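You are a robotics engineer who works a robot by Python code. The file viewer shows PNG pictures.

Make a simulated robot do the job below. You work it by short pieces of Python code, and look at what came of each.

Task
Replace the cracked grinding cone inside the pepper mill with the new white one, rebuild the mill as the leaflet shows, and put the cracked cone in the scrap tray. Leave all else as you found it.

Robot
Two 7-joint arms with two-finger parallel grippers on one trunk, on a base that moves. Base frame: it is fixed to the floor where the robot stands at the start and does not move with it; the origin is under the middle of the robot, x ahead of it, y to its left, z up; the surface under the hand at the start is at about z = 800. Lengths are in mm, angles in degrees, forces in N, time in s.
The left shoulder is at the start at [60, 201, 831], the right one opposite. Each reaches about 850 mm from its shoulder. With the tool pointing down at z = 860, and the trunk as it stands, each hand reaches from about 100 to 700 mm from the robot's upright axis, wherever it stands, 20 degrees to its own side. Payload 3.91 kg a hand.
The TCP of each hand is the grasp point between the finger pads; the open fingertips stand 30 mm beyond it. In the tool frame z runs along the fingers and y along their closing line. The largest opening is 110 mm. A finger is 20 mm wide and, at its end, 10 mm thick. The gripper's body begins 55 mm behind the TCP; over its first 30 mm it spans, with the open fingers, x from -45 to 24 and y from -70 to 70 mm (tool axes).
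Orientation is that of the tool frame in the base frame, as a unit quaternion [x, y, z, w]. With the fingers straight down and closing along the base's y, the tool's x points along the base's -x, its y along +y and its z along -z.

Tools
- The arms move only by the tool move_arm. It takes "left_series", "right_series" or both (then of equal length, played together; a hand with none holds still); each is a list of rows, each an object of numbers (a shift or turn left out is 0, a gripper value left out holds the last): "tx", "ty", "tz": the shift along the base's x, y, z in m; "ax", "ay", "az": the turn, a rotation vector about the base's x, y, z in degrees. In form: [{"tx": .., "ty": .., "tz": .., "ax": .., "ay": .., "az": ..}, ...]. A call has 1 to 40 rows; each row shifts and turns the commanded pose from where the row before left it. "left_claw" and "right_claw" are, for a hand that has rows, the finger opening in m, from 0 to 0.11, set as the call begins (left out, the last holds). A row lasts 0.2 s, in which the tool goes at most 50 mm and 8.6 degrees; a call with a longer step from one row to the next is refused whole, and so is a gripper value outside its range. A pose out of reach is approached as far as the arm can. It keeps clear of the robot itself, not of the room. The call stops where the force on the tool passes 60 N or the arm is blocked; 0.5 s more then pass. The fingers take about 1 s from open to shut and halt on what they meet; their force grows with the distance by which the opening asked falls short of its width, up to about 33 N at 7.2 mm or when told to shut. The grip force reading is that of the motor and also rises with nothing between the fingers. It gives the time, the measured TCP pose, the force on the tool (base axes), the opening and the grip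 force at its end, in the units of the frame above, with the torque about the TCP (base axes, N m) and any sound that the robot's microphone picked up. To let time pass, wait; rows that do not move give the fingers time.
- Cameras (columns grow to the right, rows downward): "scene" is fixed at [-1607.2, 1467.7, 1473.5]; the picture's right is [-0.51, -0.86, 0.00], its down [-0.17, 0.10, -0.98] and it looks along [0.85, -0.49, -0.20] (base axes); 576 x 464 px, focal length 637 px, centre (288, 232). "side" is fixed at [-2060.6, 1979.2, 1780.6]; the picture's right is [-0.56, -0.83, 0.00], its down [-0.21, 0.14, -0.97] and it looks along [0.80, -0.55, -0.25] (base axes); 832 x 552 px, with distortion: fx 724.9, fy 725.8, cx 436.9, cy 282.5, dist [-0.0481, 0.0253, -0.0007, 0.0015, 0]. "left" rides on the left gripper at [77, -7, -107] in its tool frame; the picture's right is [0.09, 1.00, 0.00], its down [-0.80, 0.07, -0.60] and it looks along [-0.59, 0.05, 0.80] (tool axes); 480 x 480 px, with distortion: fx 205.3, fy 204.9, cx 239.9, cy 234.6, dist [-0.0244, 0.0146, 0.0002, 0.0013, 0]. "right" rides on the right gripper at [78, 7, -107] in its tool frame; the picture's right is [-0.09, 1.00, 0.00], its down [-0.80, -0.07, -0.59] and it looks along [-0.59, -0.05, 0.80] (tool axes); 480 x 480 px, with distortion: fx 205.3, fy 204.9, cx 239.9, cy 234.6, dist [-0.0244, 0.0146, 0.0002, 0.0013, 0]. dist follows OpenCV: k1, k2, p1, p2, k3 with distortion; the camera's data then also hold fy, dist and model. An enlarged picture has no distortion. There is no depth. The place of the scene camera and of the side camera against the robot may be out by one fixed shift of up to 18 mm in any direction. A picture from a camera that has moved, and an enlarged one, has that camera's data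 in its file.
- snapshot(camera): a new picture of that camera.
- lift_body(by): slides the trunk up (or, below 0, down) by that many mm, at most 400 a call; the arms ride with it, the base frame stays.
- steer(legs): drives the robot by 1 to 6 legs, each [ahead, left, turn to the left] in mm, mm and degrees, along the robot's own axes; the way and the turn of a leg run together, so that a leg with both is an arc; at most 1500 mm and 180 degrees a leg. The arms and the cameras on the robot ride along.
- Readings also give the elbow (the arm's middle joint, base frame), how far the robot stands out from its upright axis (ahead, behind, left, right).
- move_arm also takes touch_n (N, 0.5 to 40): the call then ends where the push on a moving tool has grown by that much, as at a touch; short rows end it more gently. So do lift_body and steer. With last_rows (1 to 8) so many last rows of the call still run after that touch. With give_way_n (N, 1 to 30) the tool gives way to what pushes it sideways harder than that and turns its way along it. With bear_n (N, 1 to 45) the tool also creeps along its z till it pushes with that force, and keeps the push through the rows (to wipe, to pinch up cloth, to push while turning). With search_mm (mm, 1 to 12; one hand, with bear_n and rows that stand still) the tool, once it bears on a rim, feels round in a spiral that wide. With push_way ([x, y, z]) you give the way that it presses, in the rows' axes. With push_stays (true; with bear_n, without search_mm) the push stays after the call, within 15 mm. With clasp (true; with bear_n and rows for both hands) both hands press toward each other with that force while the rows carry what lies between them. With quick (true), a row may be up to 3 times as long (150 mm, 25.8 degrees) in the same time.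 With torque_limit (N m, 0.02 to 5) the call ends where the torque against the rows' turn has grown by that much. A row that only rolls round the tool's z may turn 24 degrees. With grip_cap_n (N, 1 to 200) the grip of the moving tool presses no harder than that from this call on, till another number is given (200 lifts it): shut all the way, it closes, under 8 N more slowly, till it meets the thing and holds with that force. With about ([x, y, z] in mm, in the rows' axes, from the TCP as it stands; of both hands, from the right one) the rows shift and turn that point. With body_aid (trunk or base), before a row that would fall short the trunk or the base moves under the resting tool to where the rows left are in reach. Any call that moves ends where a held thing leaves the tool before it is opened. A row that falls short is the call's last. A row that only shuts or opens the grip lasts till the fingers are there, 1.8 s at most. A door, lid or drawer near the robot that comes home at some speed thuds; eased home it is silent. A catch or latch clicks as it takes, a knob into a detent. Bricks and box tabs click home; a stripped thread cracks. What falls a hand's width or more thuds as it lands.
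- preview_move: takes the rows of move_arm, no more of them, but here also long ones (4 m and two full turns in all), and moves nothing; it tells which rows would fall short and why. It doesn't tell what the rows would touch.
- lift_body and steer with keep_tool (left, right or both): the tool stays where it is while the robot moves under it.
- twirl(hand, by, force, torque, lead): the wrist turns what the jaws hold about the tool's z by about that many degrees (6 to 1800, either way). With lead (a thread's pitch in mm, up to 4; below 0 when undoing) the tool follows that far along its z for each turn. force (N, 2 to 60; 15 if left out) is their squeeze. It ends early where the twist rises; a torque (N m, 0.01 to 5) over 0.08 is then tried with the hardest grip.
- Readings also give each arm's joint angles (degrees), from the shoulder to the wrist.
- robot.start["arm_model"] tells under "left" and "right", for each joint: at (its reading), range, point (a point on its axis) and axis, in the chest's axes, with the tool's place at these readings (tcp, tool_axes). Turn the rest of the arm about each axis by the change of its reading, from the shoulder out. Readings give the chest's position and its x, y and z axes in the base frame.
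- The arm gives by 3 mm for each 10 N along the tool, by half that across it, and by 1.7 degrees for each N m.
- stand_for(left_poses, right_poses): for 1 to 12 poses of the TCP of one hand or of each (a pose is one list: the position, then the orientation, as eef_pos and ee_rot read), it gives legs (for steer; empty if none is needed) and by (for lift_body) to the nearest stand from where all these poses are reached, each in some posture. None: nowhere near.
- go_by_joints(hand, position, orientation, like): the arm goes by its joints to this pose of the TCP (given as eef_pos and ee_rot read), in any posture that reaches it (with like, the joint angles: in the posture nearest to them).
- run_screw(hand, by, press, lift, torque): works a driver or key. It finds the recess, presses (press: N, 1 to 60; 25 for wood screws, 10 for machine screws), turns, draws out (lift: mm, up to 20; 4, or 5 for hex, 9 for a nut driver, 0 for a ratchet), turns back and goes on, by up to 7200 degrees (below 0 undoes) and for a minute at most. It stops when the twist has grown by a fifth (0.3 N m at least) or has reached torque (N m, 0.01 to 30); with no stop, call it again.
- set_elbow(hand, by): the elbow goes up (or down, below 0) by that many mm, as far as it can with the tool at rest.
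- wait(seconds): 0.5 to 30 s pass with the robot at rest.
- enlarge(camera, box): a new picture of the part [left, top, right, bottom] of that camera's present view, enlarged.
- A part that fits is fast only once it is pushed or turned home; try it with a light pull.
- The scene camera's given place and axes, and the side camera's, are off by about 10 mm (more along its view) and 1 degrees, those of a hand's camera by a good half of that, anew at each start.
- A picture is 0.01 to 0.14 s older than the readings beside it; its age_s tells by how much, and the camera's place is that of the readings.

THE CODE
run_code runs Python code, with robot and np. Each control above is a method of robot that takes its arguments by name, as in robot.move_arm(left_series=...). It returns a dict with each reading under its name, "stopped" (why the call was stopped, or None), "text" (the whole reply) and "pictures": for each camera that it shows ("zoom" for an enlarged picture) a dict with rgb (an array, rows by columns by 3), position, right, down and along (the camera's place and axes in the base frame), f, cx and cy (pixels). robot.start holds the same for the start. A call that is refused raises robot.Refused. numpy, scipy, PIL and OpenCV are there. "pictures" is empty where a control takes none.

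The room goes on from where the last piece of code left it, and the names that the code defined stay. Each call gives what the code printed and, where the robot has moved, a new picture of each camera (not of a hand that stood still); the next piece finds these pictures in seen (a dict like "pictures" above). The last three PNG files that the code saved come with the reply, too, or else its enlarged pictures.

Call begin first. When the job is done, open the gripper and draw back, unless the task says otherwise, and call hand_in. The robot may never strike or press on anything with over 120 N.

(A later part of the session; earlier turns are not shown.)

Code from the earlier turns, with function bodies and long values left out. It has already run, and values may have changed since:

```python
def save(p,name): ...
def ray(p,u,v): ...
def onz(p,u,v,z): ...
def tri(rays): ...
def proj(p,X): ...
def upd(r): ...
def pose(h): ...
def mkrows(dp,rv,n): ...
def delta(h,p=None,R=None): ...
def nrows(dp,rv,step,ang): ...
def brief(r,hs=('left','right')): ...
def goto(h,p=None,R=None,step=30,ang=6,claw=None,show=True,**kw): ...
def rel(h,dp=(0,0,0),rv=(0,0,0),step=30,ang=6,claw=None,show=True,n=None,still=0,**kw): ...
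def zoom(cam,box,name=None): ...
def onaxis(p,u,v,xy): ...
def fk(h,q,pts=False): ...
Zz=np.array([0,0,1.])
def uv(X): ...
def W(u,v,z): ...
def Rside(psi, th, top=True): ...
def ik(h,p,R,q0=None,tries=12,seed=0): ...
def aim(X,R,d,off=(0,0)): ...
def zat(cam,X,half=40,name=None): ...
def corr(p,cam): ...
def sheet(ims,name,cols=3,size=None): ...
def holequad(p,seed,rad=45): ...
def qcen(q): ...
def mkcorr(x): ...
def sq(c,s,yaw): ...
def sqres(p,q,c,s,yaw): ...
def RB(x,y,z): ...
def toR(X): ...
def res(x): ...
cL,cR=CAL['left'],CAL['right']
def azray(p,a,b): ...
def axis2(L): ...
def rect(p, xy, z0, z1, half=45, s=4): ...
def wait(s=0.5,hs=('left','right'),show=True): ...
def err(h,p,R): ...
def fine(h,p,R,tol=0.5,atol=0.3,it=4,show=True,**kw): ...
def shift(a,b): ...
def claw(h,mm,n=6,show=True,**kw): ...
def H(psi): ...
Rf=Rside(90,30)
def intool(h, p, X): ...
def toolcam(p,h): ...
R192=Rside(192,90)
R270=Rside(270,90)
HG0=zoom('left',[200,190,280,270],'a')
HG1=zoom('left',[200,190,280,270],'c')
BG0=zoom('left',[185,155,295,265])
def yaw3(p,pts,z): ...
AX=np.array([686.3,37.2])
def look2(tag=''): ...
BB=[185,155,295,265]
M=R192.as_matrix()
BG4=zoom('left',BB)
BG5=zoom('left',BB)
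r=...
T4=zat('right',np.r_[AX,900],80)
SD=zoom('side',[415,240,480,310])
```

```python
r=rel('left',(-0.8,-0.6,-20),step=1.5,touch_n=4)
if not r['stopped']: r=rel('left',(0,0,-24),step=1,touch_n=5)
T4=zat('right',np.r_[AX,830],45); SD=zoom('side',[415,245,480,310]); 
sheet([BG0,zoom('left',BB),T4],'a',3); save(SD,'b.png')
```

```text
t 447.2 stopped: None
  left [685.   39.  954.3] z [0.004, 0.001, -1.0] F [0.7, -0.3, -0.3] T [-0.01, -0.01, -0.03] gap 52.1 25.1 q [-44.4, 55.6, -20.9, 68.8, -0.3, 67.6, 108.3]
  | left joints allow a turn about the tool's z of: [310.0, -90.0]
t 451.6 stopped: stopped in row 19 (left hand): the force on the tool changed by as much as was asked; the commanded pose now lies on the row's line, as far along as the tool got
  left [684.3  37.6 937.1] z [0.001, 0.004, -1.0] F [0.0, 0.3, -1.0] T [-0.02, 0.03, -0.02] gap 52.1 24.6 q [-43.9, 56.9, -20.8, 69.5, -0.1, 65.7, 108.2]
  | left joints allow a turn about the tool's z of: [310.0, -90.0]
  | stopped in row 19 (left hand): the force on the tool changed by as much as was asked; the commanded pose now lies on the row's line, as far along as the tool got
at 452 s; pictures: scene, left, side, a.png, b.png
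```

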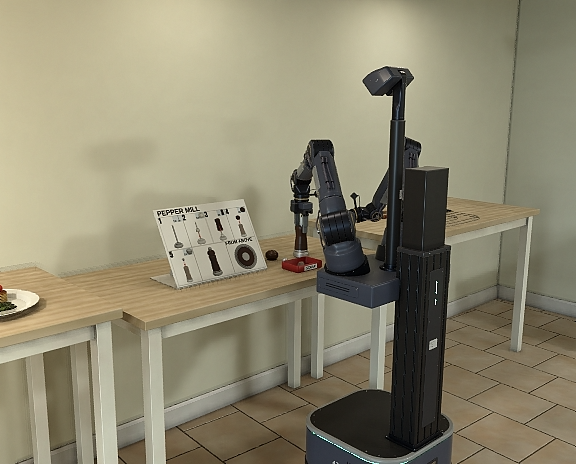

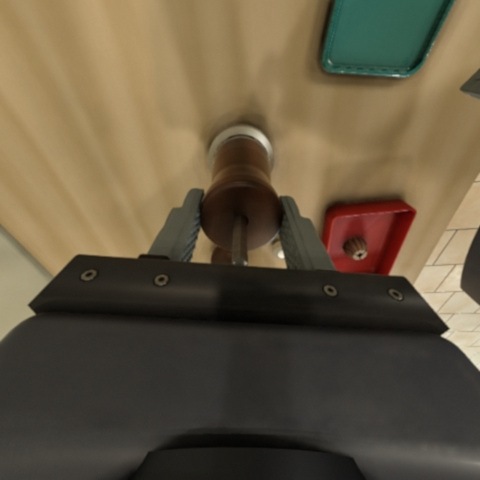

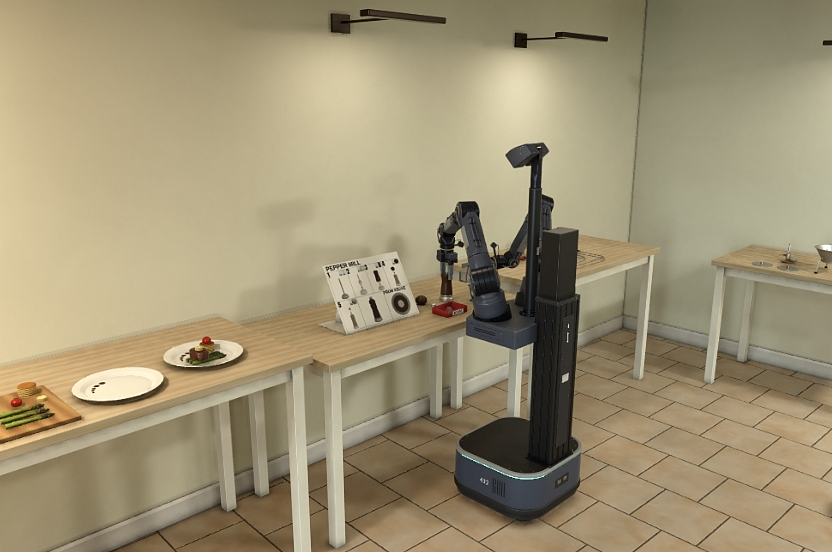

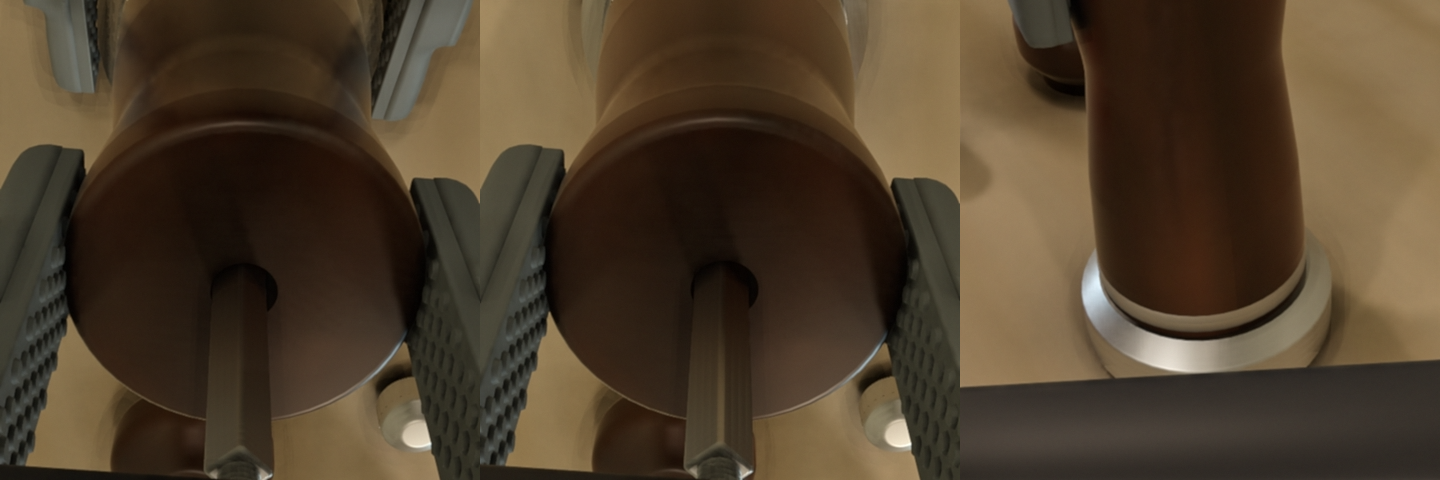

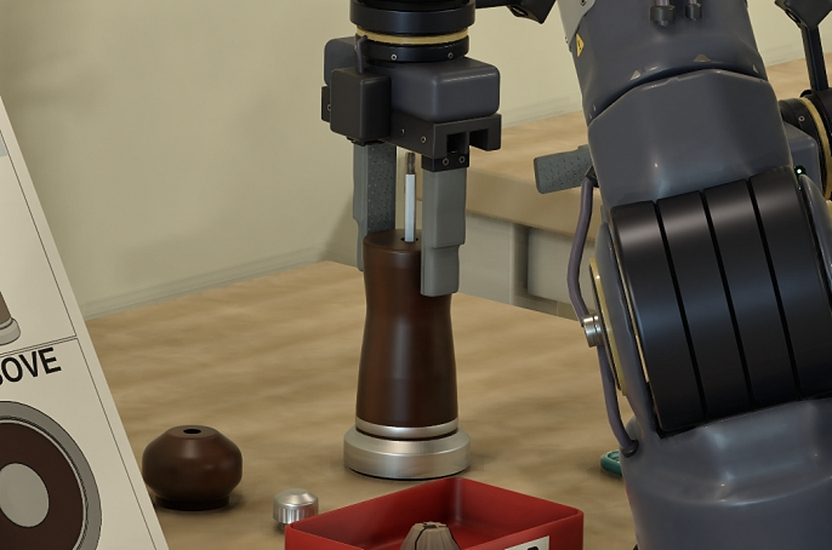

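```python
rel('left',(0,0,-2),n=2,still=2)
rel('left',(0,0,1.5),n=1,still=1,show=False)
claw('left',76,5)
goto('left',np.r_[AX,1035],R270,step=15)
PHx=np.array([689.3,178.5])
goto('left',np.r_[PHx,1035],R192,step=20,ang=8)
goto('left',np.r_[PHx,890],R192,step=25)
goto('left',np.r_[PHx,835],R192,step=9)
HB=[200,190,280,270]
HG4=zoom('left',HB); sheet([HG1,HG4],'a',2)
```

```text
t 452.4 stopped: None
  left [684.   37.6 937.1] z [0.004, 0.004, -1.0] F [1.8, 0.3, 3.9] T [0.03, 0.07, 0.02] gap 52.1 25.2 q [-44.0, 56.8, -20.8, 69.7, -0.1, 65.5, 108.2]
  | left joints allow a turn about the tool's z of: [310.0, -90.0]
t 454.7 stopped: None
  left [683.9  38.2 937.4] z [0.004, 0.004, -1.0] F [-0.9, -0.2, 0.7] T [-0.01, 0.01, 0.04] gap 75.8 0.0 q [-44.0, 56.8, -20.8, 69.9, -0.1, 65.4, 108.2]
  | left joints allow a turn about the tool's z of: [310.0, -90.0]
t 456.6 stopped: None
  left [ 686.6   38.6 1035.1] z [-0.001, -0.004, -1.0] F [-0.3, -0.5, 0.7] T [-0.02, 0.0, 0.01] gap 75.8 0.0 q [-45.5, 52.1, -21.2, 59.5, -0.3, 80.8, 108.2]
  | left joints allow a turn about the tool's z of: [300.0, -80.0]
t 459.1 stopped: None
  left [ 687.5  177.9 1035.1] z [0.002, 0.0, -1.0] F [0.0, 0.8, -0.4] T [-0.01, 0.05, 0.01] gap 75.8 0.1 q [-25.7, 41.5, -7.0, 67.4, -14.5, 78.6, 23.3]
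  | left joints allow a turn about the tool's z of: [210.0, -180.0]
t 460.8 stopped: None
  left [691.3 179.1 886.8] z [-0.002, -0.0, -1.0] F [0.3, 0.2, -0.6] T [0.0, 0.01, 0.04] gap 75.8 0.1 q [-21.4, 51.8, -8.2, 77.2, -15.3, 57.9, 25.0]
  | left joints allow a turn about the tool's z of: [220.0, -190.0]
t 462.4 stopped: None
  left [688.5 177.4 837.1] z [-0.002, 0.002, -1.0] F [-0.6, -0.3, -0.2] T [0.0, 0.01, -0.03] gap 75.8 0.0 q [-20.0, 56.4, -8.6, 79.0, -15.9, 51.3, 25.1]
  | left joints allow a turn about the tool's z of: [220.0, -190.0]
at 462 s; pictures: scene, left, side, a.png
```

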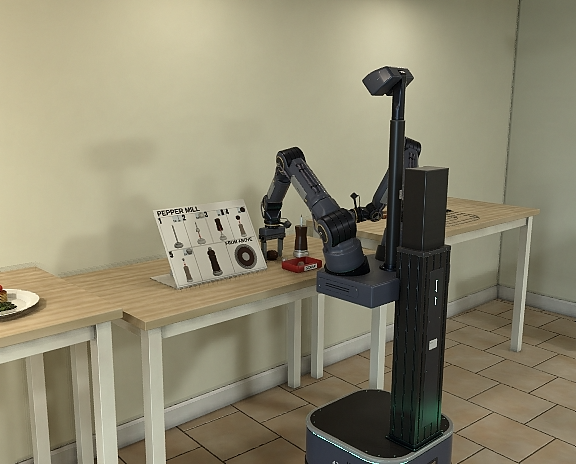

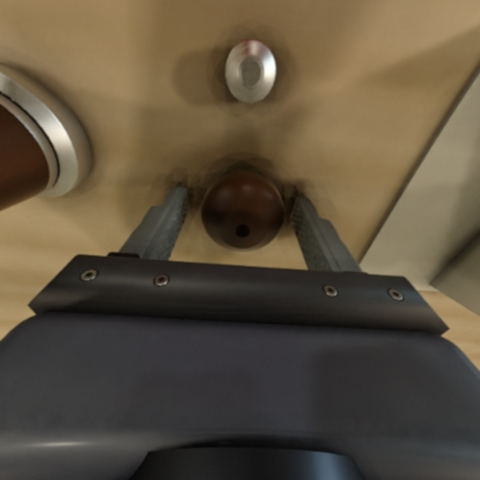

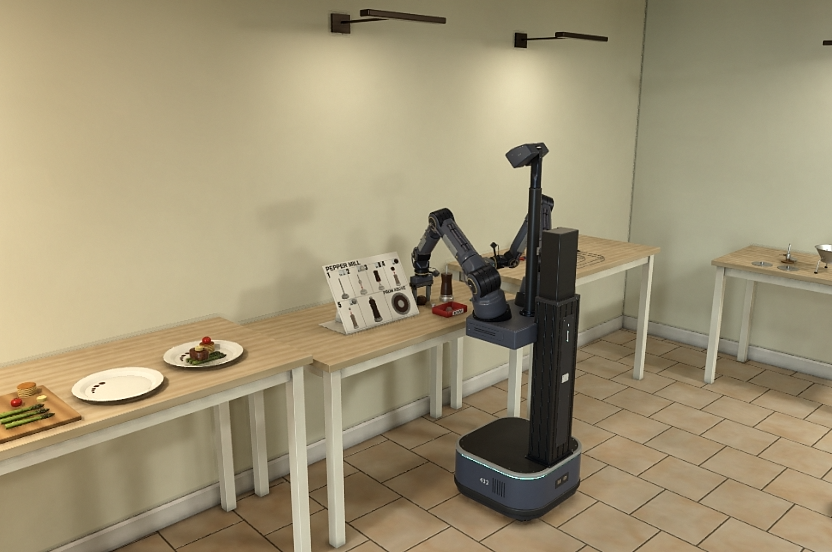

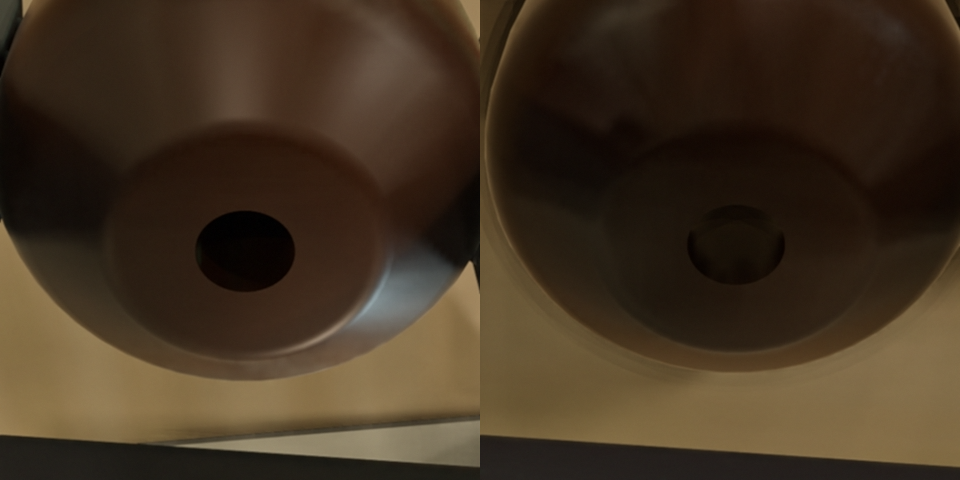

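```python
M=R192.as_matrix()
rel('left',1.1*M[:,1]-0.5*M[:,0]-2*Zz,n=2,still=2)
claw('left',60,3,show=False); claw('left',0,6,grip_cap_n=22)
HG5=zoom('left',HB)
rel('left',(0,0,30),step=8)
goto('left',np.r_[PHx,1035],R192,step=25)
goto('left',np.r_[685.8,37.3,1035],R270,step=18,ang=7)
goto('left',np.r_[685.8,37.3,1026],R270,step=5)
T4=zat('right',np.r_[AX,985],45); SD=zoom('side',[425,240,470,285])
sheet([HG1,zoom('left',HB),T4],'a'); save(SD,'b.png')
```

```text
t 463.3 stopped: None
  left [690.1 180.2 834.4] z [-0.002, 0.002, -1.0] F [-0.5, -0.2, -0.5] T [-0.01, 0.0, 0.0] gap 75.8 0.1 q [-19.7, 56.8, -8.6, 78.8, -15.9, 51.0, 24.9]
  | left joints allow a turn about the tool's z of: [220.0, -190.0]
t 466.5 stopped: None
  left [689.6 179.3 834.3] z [-0.002, 0.002, -1.0] F [-0.4, -0.2, 0.7] T [0.0, 0.0, -0.04] gap 53.0 19.7 q [-19.7, 56.6, -8.6, 79.1, -15.9, 50.8, 24.9]
  | left joints allow a turn about the tool's z of: [220.0, -190.0]
t 467.7 stopped: None
  left [689.5 179.6 865.6] z [-0.0, 0.002, -1.0] F [-0.1, 0.7, 0.3] T [-0.02, 0.03, -0.03] gap 53.0 19.4 q [-20.7, 53.4, -8.3, 78.7, -15.5, 54.5, 24.7]
  | left joints allow a turn about the tool's z of: [220.0, -190.0]
t 469.7 stopped: None
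  left [ 691.6  175.6 1037.6] z [-0.002, 0.002, -1.0] F [-0.6, -0.1, 0.1] T [0.01, 0.03, 0.01] gap 53.0 19.2 q [-26.1, 42.6, -7.3, 65.3, -14.1, 79.8, 23.4]
  | left joints allow a turn about the tool's z of: [210.0, -180.0]
t 472.6 stopped: None
  left [ 684.3   38.6 1032.5] z [0.008, -0.0, -1.0] F [0.7, -0.7, -0.3] T [-0.04, 0.03, -0.01] gap 53.0 19.2 q [-46.1, 51.7, -21.8, 61.1, -0.4, 79.3, 108.0]
  | left joints allow a turn about the tool's z of: [300.0, -80.0]
t 473.4 stopped: None
  left [ 687.2   36.9 1025.7] z [-0.006, -0.0, -1.0] F [-0.3, 0.8, -0.9] T [-0.06, 0.0, 0.02] gap 53.0 19.7 q [-45.7, 52.7, -21.7, 60.3, 0.0, 79.8, 108.4]
  | left joints allow a turn about the tool's z of: [310.0, -80.0]
at 473 s; pictures: scene, left, side, a.png, b.png
```

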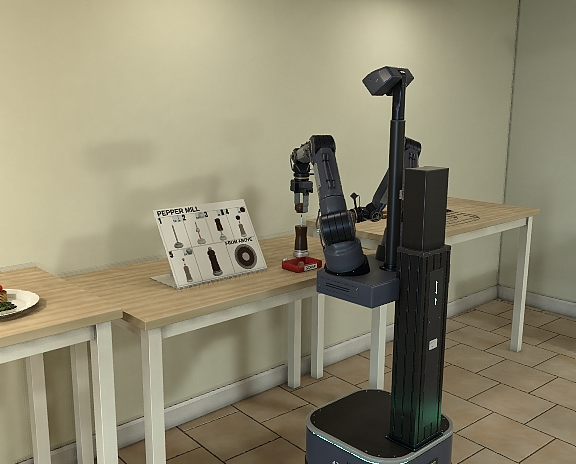

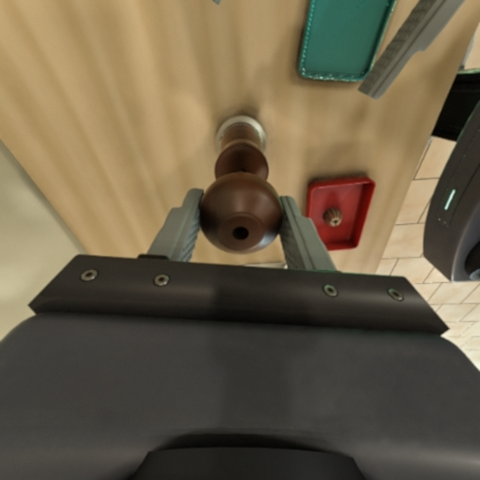

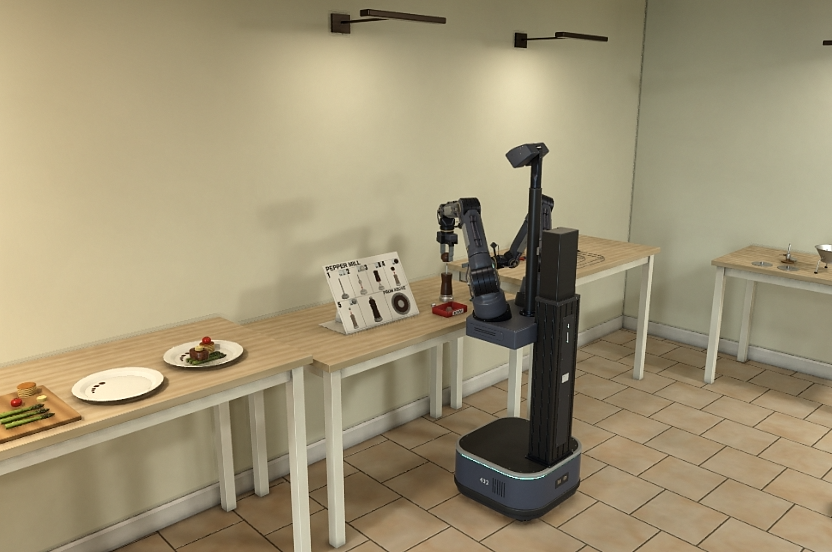

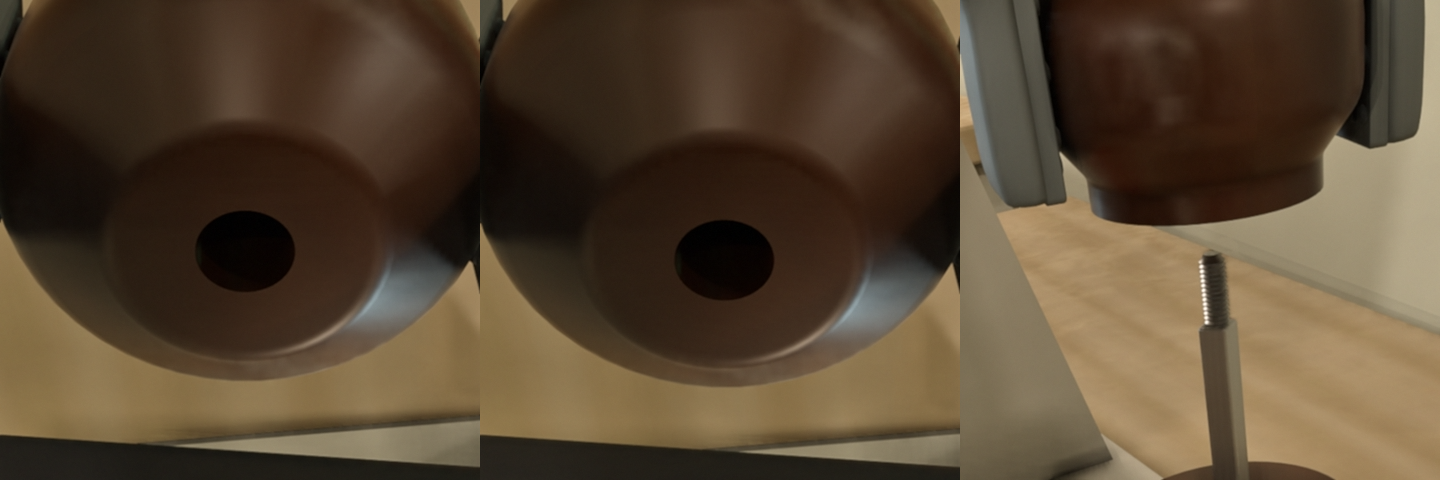

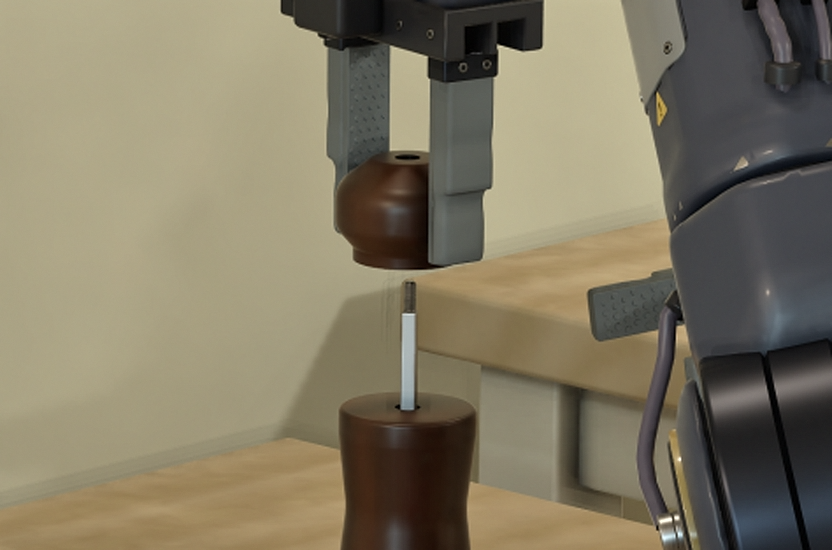

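```python
rel('left',(-0.6,-1.2,-2),n=2,still=1)
r=rel('left',(0,0,-25),step=1,touch_n=4)
if not r['stopped']: r=rel('left',(0,0,-38),step=1.2,touch_n=4)
T4=zat('right',np.r_[AX,955],45); SD=zoom('side',[425,240,470,285])
sheet([HG0,zoom('left',HB),T4],'a'); save(SD,'b.png')
```

```text
t 474.1 stopped: None
  left [ 685.2   36.5 1024.1] z [-0.006, 0.003, -1.0] F [0.6, 0.1, -0.5] T [0.0, 0.02, 0.01] gap 53.0 19.2 q [-45.9, 52.8, -21.7, 60.7, -0.1, 79.4, 108.4]
  | left joints allow a turn about the tool's z of: [310.0, -80.0]
t 479.4 stopped: None
  left [684.4  36.2 998.3] z [-0.006, 0.003, -1.0] F [-0.1, -0.2, -0.1] T [-0.02, -0.01, 0.01] gap 53.0 19.5 q [-45.5, 53.8, -21.6, 63.6, 0.0, 75.5, 108.3]
  | left joints allow a turn about the tool's z of: [310.0, -90.0]
t 485.9 stopped: stopped in row 30 (left hand): the force on the tool changed by as much as was asked; the commanded pose now lies on the row's line, as far along as the tool got
  left [684.4  36.5 966. ] z [-0.004, 0.001, -1.0] F [-0.5, -0.3, 0.4] T [-0.01, 0.0, 0.03] gap 53.0 18.6 q [-44.8, 55.4, -21.4, 66.7, 0.3, 70.5, 108.1]
  | left joints allow a turn about the tool's z of: [310.0, -90.0]
  | stopped in row 30 (left hand): the force on the tool changed by as much as was asked; the commanded pose now lies on the row's line, as far along as the tool got
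at 486 s; pictures: scene, left, side, a.png, b.png
```

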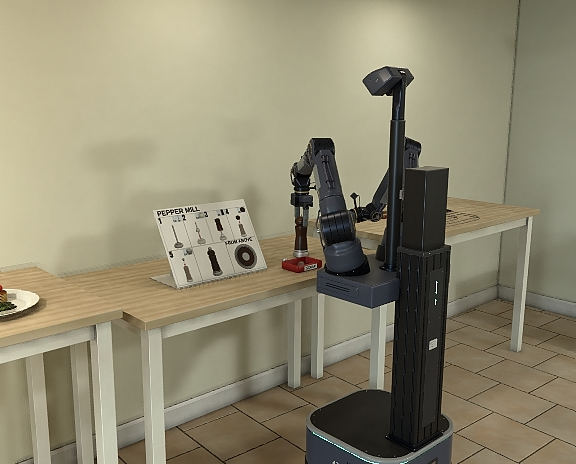

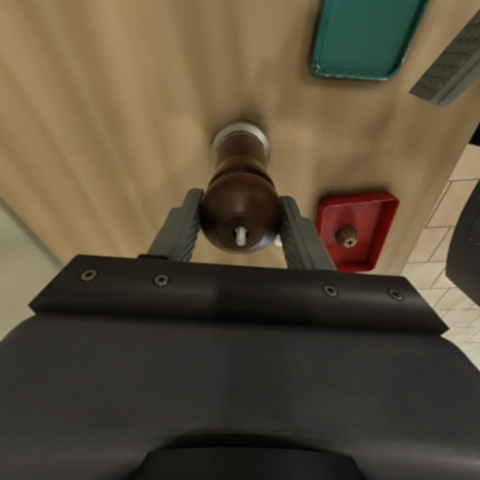

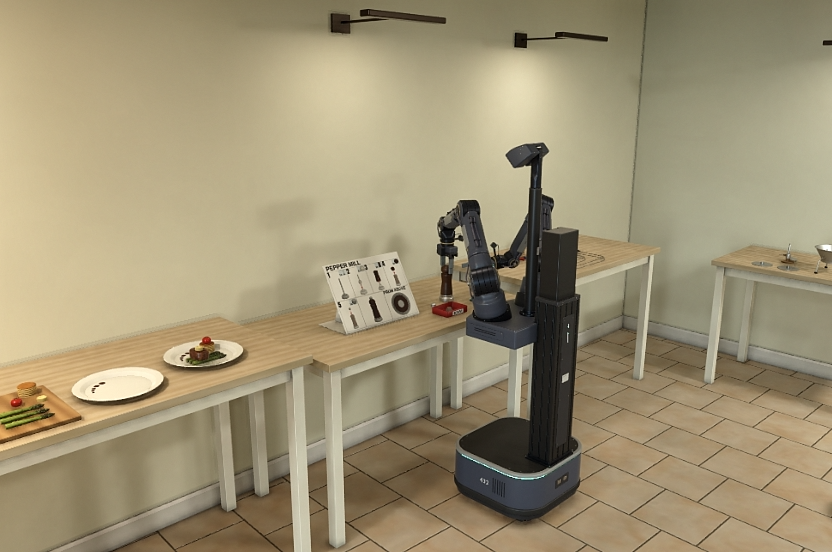

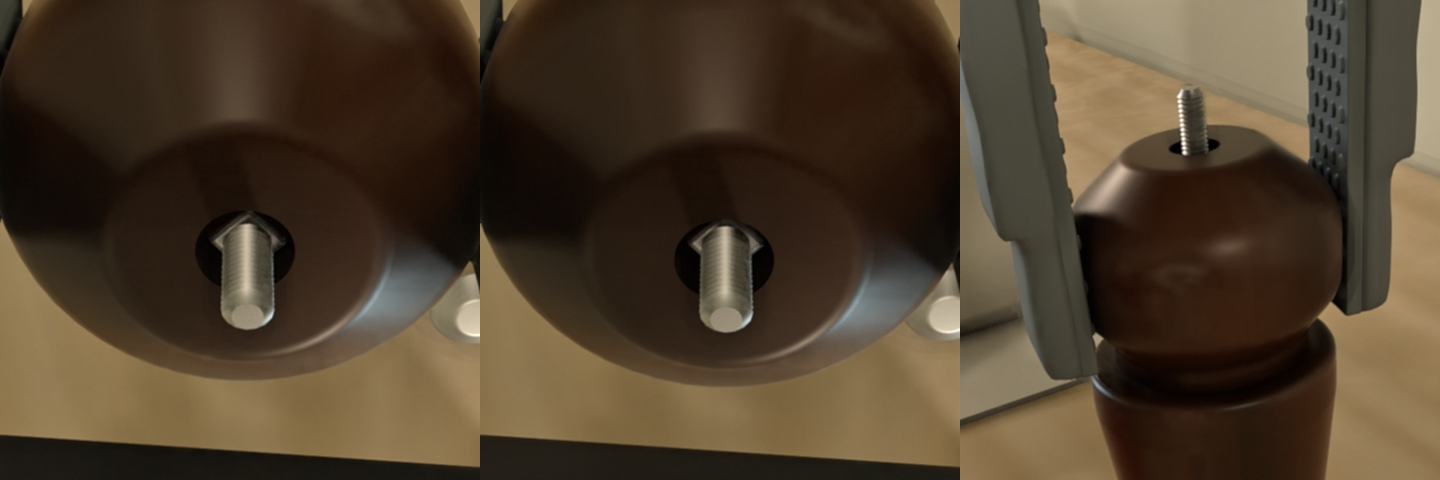

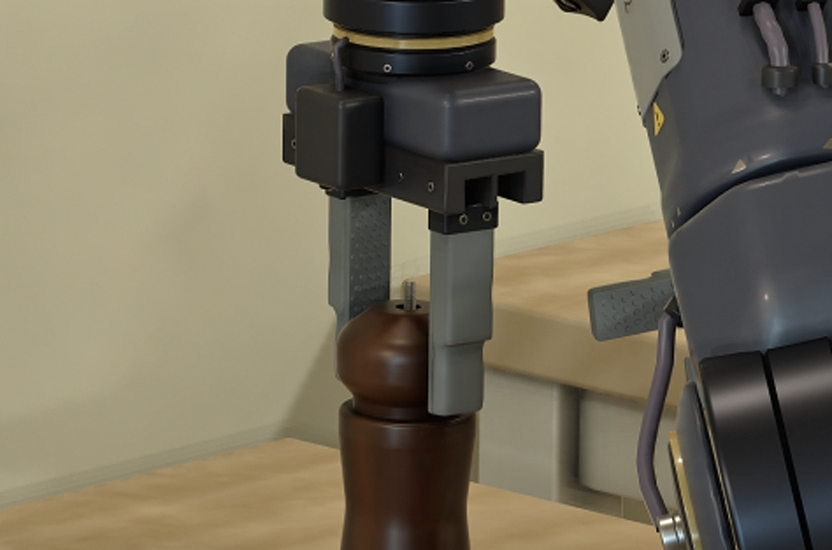

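```python
rel('left',(0,-0.5,-1),n=2,still=2)
claw('left',76,5)
goto('left',np.r_[AX,1035],R270,step=15)
PNx=np.array([614.9,160.3])
goto('left',np.r_[PNx,1035],R192,step=20,ang=8,claw=44)
goto('left',np.r_[PNx,880],R192,step=25)
goto('left',np.r_[PNx,845],R192,step=9)
NG=zat('left',np.r_[PNx,812],45,'a')
```

```text
t 486.7 stopped: None
  left [685.2  35.8 967.5] z [-0.003, 0.003, -1.0] F [0.5, 0.2, 2.1] T [-0.02, -0.06, 0.0] gap 53.0 19.9 q [-44.9, 55.6, -21.4, 66.7, 0.2, 70.4, 108.3]
  | left joints allow a turn about the tool's z of: [310.0, -90.0]
t 488.3 stopped: None
  left [684.5  34.2 965.7] z [-0.004, 0.004, -1.0] F [0.0, -0.1, -0.9] T [0.04, -0.02, 0.04] gap 75.8 0.0 q [-45.0, 55.6, -21.4, 66.8, 0.2, 70.3, 108.3]
  | left joints allow a turn about the tool's z of: [310.0, -90.0]
t 489.8 stopped: None
  left [ 687.6   39.9 1035.1] z [0.003, 0.0, -1.0] F [0.2, 0.4, -0.8] T [0.02, 0.01, 0.01] gap 75.8 0.0 q [-45.9, 52.1, -21.9, 59.7, -0.2, 80.4, 108.1]
  | left joints allow a turn about the tool's z of: [300.0, -80.0]
t 492.3 stopped: None
  left [ 616.7  158.4 1035.1] z [-0.004, 0.004, -1.0] F [1.2, -0.3, 0.3] T [0.0, -0.02, -0.02] gap 43.7 0.1 q [-31.2, 31.2, -7.9, 85.1, -14.9, 73.0, 29.1]
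  | left joints allow a turn about the tool's z of: [220.0, -200.0]
t 494.2 stopped: None
  left [611.1 163.  880.6] z [0.0, 0.0, -1.0] F [0.1, -0.7, 0.0] T [-0.01, -0.04, 0.01] gap 43.7 0.1 q [-26.0, 43.1, -9.7, 97.6, -16.9, 47.4, 30.3]
  | left joints allow a turn about the tool's z of: [230.0, -200.0]
t 495.4 stopped: None
  left [616.5 157.4 845.7] z [0.0, 0.0, -1.0] F [-0.5, 0.4, 0.5] T [0.01, 0.01, -0.01] gap 43.7 0.0 q [-25.3, 48.0, -10.0, 97.2, -17.2, 42.9, 31.1]
  | left joints allow a turn about the tool's z of: [230.0, -200.0]
at 495 s; pictures: scene, left, side, a.png
```

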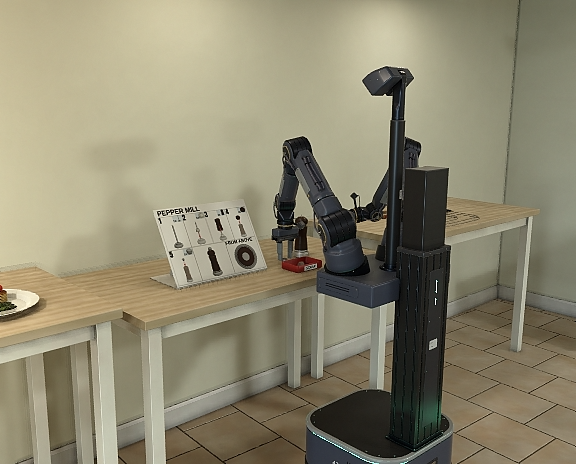

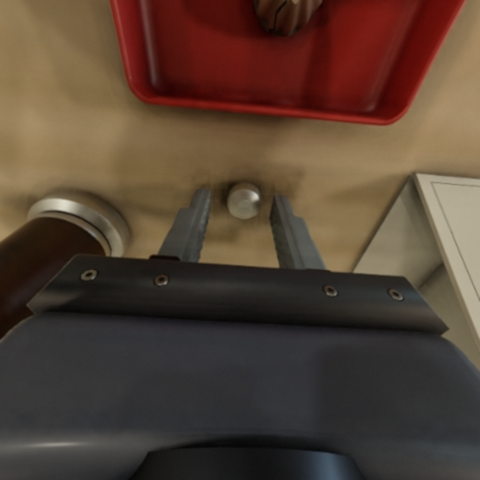

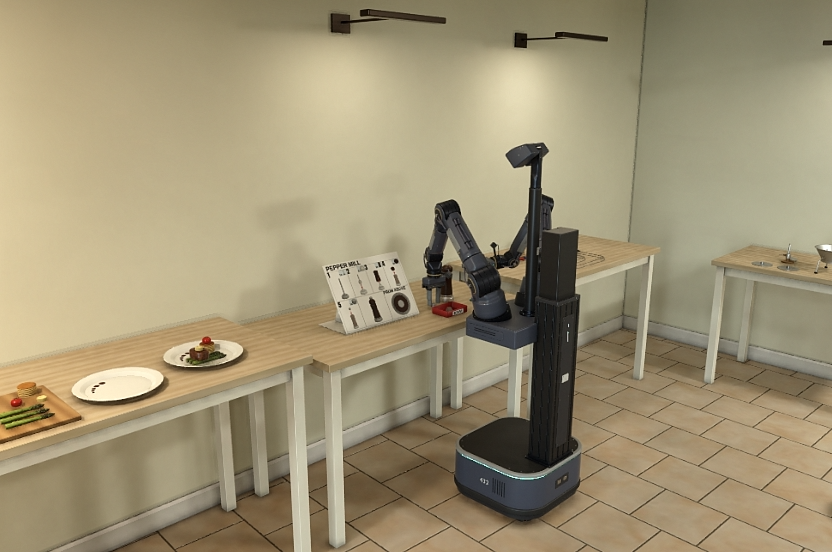

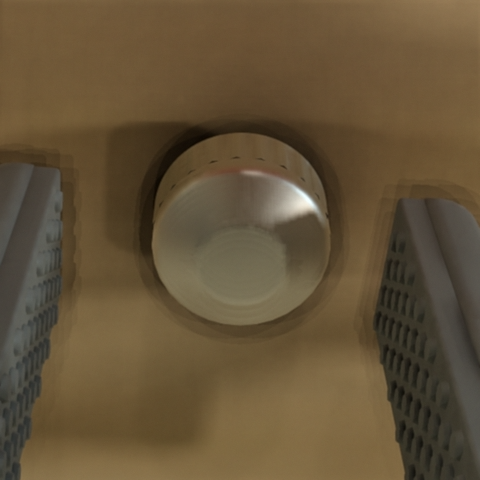

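```python
t=toolcam(NG,'left'); n=onz(t,240,267,845.5-817.5); print(n, onz(cL(NG),240,267,817.5))
M=R192.as_matrix()
rel('left',M[:,0]*(n[0]+0.6)+M[:,1]*(n[1]-1.1)-Zz*14.5,step=3,still=1)
NB=[196,165,286,255]
NG1=zoom('left',NB,'a')
```

```text
[-1.81  3.61 28.  ] [615.7  160.76 817.5 ]
t 496.8 stopped: None
  left [615.  161.3 830. ] z [-0.002, -0.0, -1.0] F [-1.0, 0.2, 1.4] T [0.03, 0.02, 0.04] gap 43.7 0.1 q [-24.4, 49.6, -10.4, 97.5, -17.3, 40.6, 31.1]
  | left joints allow a turn about the tool's z of: [230.0, -200.0]
at 497 s; pictures: scene, left, side, a.png
```

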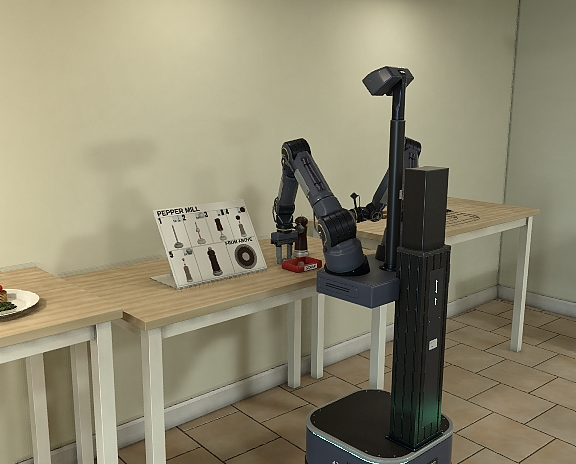

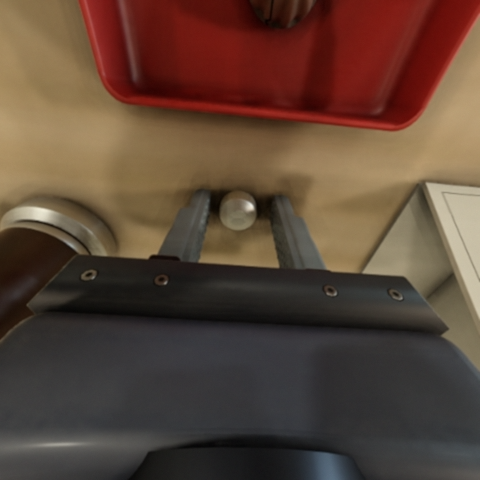

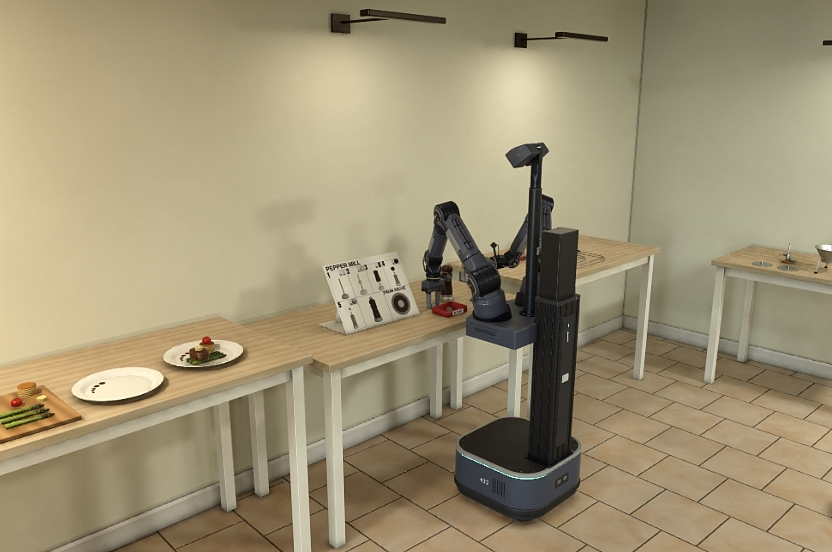

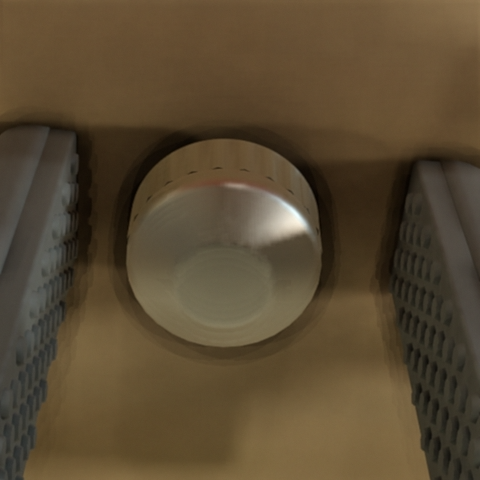

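```python
t=toolcam(NG1,'left'); n=onz(t,224,287,13); print(n)
rel('left',M[:,0]*(n[0]+0.6)+M[:,1]*(n[1]-1.1)+Zz*0.8,n=2,still=2)
claw('left',30,3,show=False); claw('left',0,6,grip_cap_n=20)
NG2=zoom('left',NB)
rel('left',(0,0,25),step=6)
goto('left',np.r_[PNx,1045],R192,step=25)
NG3=zoom('left',NB)
sheet([NG2,NG3],'a',2)
AX=np.array([685.8,37.0])
PF=np.r_[AX,824.6]-H(90)*14
goto('right',PF-H(90)*90+Zz*70,Rf,step=20,ang=5)
goto('right',PF-H(90)*20+Zz*18,Rf,step=15)
goto('right',PF+Zz*4,Rf,step=7)
zat('right',np.r_[AX,812],70,'b')
```

```text
[-2.08 -0.51 13.  ]
t 498.0 stopped: None
  left [617.  161.9 830.7] z [-0.002, -0.0, -1.0] F [-0.3, 0.2, 0.3] T [-0.01, 0.01, -0.03] gap 43.7 0.1 q [-24.5, 49.7, -10.3, 97.2, -17.3, 40.9, 31.1]
  | left joints allow a turn about the tool's z of: [230.0, -200.0]
t 501.4 stopped: None
  left [617.1 161.7 830.7] z [-0.002, -0.0, -1.0] F [0.4, -0.4, -0.1] T [-0.01, 0.02, -0.02] gap 23.7 17.9 q [-24.4, 49.7, -10.3, 97.1, -17.2, 41.0, 31.1]
  | left joints allow a turn about the tool's z of: [230.0, -200.0]
t 502.9 stopped: None
  left [618.7 159.8 856.4] z [-0.002, -0.0, -1.0] F [-0.4, 0.3, -0.3] T [-0.01, 0.0, 0.0] gap 23.7 17.8 q [-25.3, 46.9, -10.0, 96.4, -16.8, 44.7, 30.8]
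  | left joints allow a turn about the tool's z of: [230.0, -200.0]
t 505.0 stopped: None
  left [ 615.2  161.3 1045.3] z [0.0, 0.0, -1.0] F [0.4, -0.2, -0.7] T [-0.03, 0.03, 0.01] gap 23.7 17.6 q [-31.5, 30.2, -8.0, 84.6, -14.7, 74.2, 28.9]
  | left joints allow a turn about the tool's z of: [220.0, -200.0]
t 506.5 stopped: None
  right [686.1 -66.7 895.8] z [-0.005, 0.863, -0.505] F [0.0, 1.0, 0.2] T [-0.03, -0.02, 0.01] gap 110.0 0.1 q [18.8, 39.9, -1.4, 100.3, 52.0, 56.5, 43.4]
  | right joints allow a turn about the tool's z of: [140.0, -300.0]
t 508.2 stopped: None
  right [684.1   1.8 842. ] z [0.004, 0.869, -0.495] F [-0.3, 0.4, -1.2] T [-0.03, 0.02, -0.01] gap 110.0 0.0 q [16.3, 50.4, 3.7, 100.2, 60.0, 45.3, 36.4]
  | right joints allow a turn about the tool's z of: [140.0, -300.0]
t 509.3 stopped: None
  right [686.7  24.4 829.6] z [-0.0, 0.865, -0.501] F [0.3, 0.3, 0.8] T [0.01, 0.02, -0.01] gap 110.0 0.1 q [14.5, 53.4, 4.6, 98.5, 61.1, 42.9, 36.6]
  | right joints allow a turn about the tool's z of: [140.0, -300.0]
at 509 s; pictures: scene, right, left, side, a.png, b.png
```

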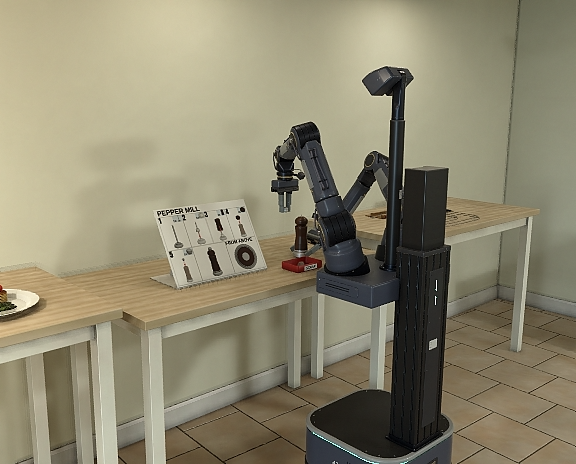

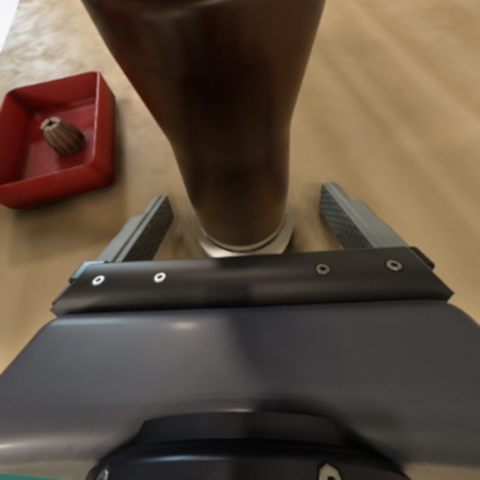

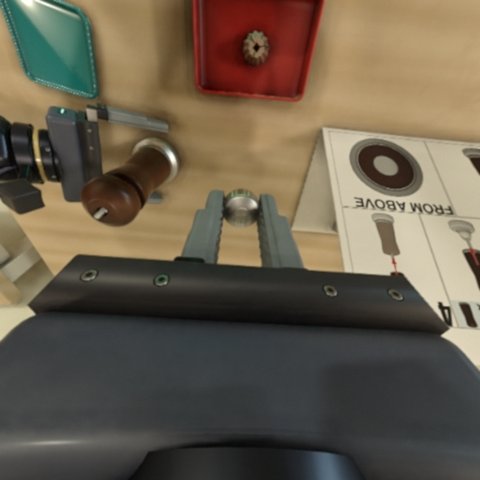

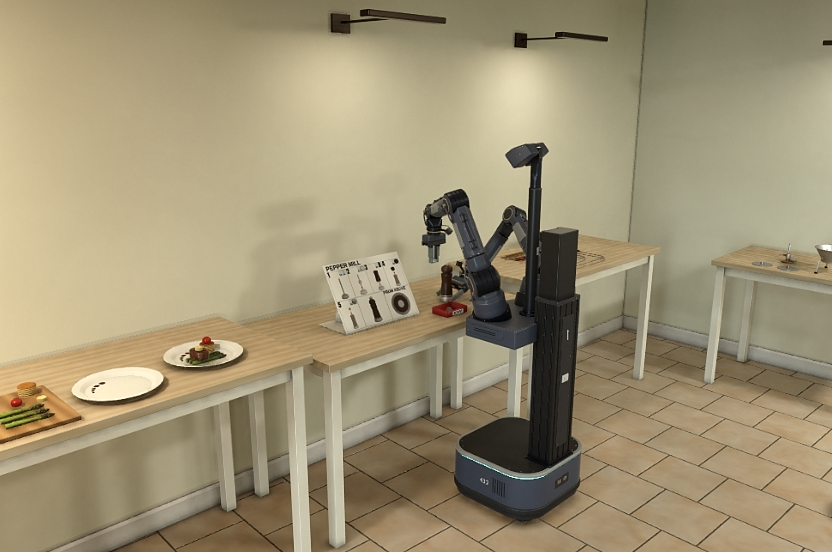

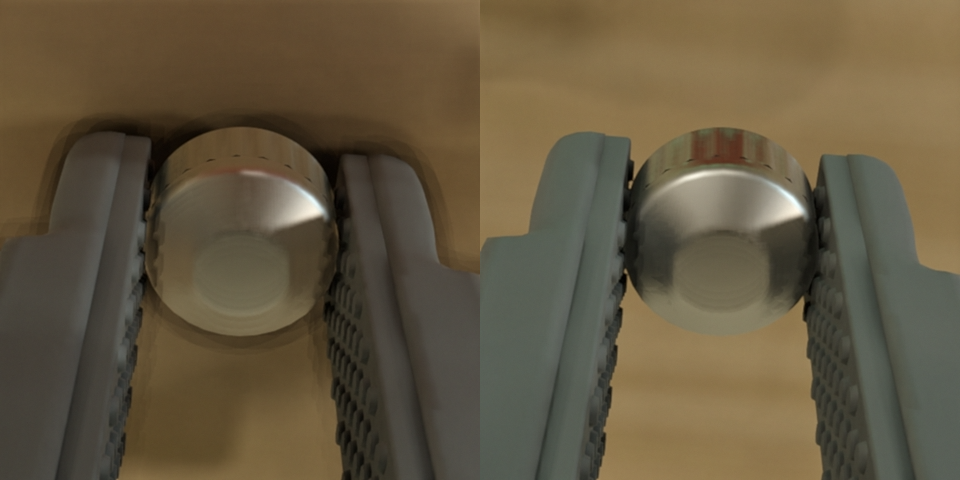

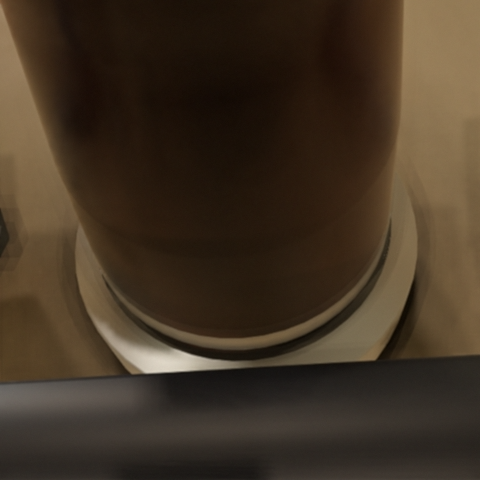

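```python
rel('right',(0,0,-5),step=1,touch_n=3)
claw('right',80,4,show=False,grip_cap_n=200); claw('right',0,6)
wait(0.5,('right',))
goto('left',np.r_[AX,1045],R270,step=18,ang=7)
NG4=zoom('left',[196,150,286,240]); SD=zoom('side',[425,240,470,285])
save(NG4,'a.png'); save(SD,'b.png')
```

```text
t 510.6 stopped: None
  right [686.8  24.6 823.7] z [0.002, 0.865, -0.501] F [0.5, 0.0, 0.4] T [0.01, -0.03, 0.01] gap 109.9 0.0 q [14.9, 54.4, 4.8, 98.2, 61.4, 42.6, 35.7]
  | right joints allow a turn about the tool's z of: [140.0, -300.0]
t 513.9 stopped: None
  right [687.   24.3 823.5] z [0.003, 0.867, -0.498] F [0.0, 0.5, 2.9] T [0.1, -0.27, -0.22] gap 70.9 33.0 q [15.1, 54.5, 4.9, 98.1, 61.6, 42.7, 35.4]
  | right joints allow a turn about the tool's z of: [140.0, -300.0]
t 514.4 stopped: None
  right [687.   24.3 823.5] z [0.0, 0.867, -0.498] F [0.1, -0.3, 3.1] T [0.01, -0.14, 0.01] gap 70.9 32.7 q [15.1, 54.5, 4.9, 98.1, 61.5, 42.7, 35.4]
t 517.4 stopped: None
  left [ 684.1   37.3 1043.7] z [0.003, -0.003, -1.0] F [-0.1, 0.1, -0.3] T [0.01, 0.01, 0.03] gap 23.7 18.0 q [-46.3, 51.4, -21.6, 59.2, -0.4, 81.7, 108.5]
  | left joints allow a turn about the tool's z of: [300.0, -80.0]
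at 517 s; pictures: scene, right, left, side, a.png, b.png
```

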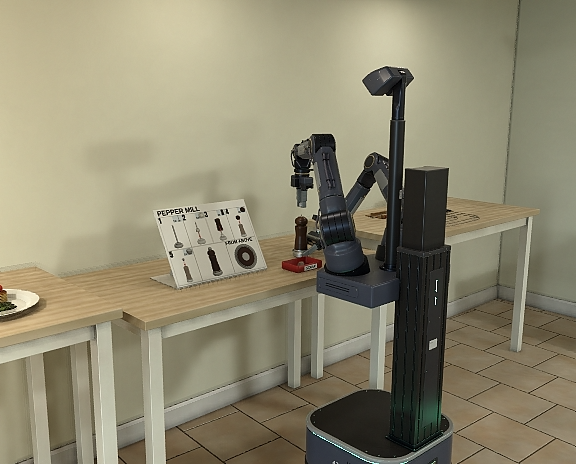

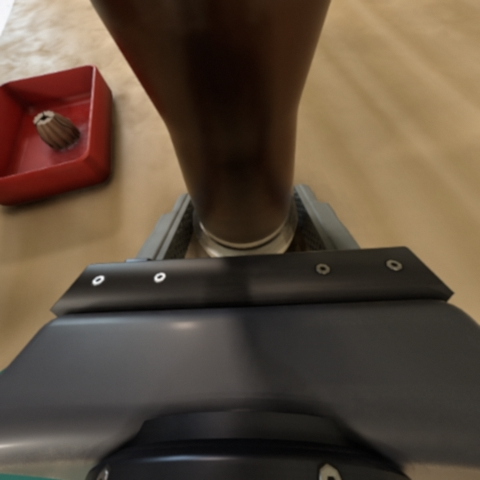

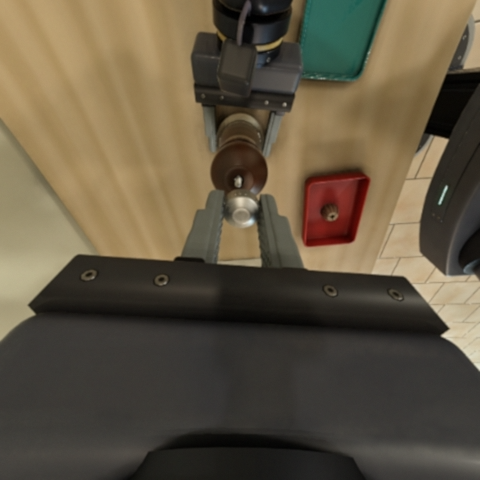

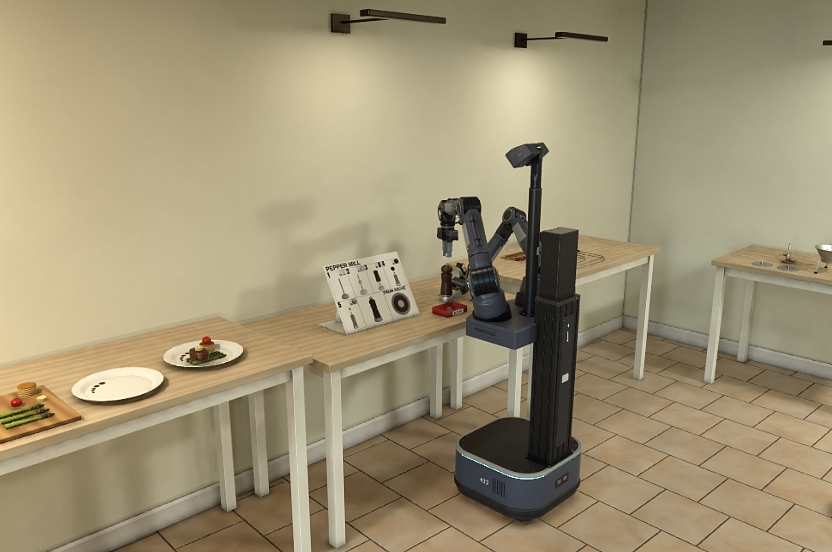

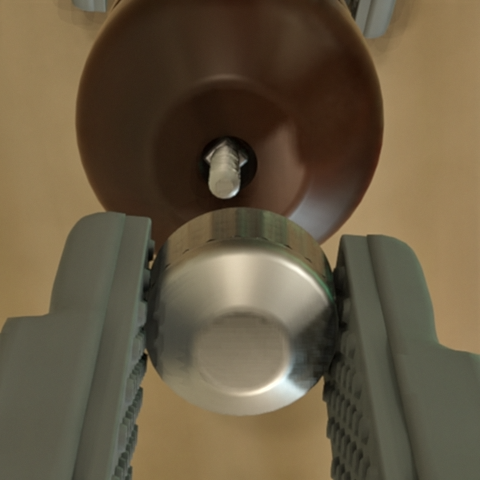

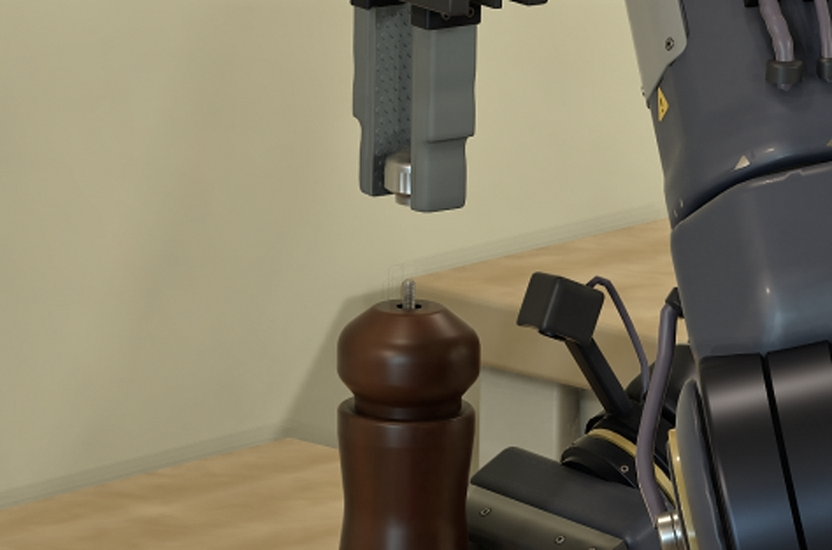

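```python
c=cL(NG4); tip=onz(c,223,186,979.8); nt=onz(c,241,352,1043.7-13); print(tip,nt,tip-nt)
d=(tip-nt)[:2]; print('along 55',d@H(55)[:2])
rel('left',(d[0],d[1],-26),step=4,still=1)
NG5=zoom('left',[196,150,286,240]); SD=zoom('side',[432,250,462,275])
save(NG5,'a.png'); save(SD,'b.png')
```

```text
[685.73  34.96 979.8 ] [ 682.31   35.48 1030.7 ] [  3.42  -0.52 -50.9 ]
along 55 1.5344659332790604
t 519.0 stopped: None
  left [ 688.9   35.2 1018.5] z [0.003, -0.0, -1.0] F [-0.2, -0.1, -0.9] T [0.02, 0.0, -0.01] gap 23.7 18.0 q [-45.6, 53.2, -21.4, 60.8, -0.2, 78.2, 108.3]
  | left joints allow a turn about the tool's z of: [310.0, -80.0]
at 519 s; pictures: scene, left, side, a.png, b.png
```

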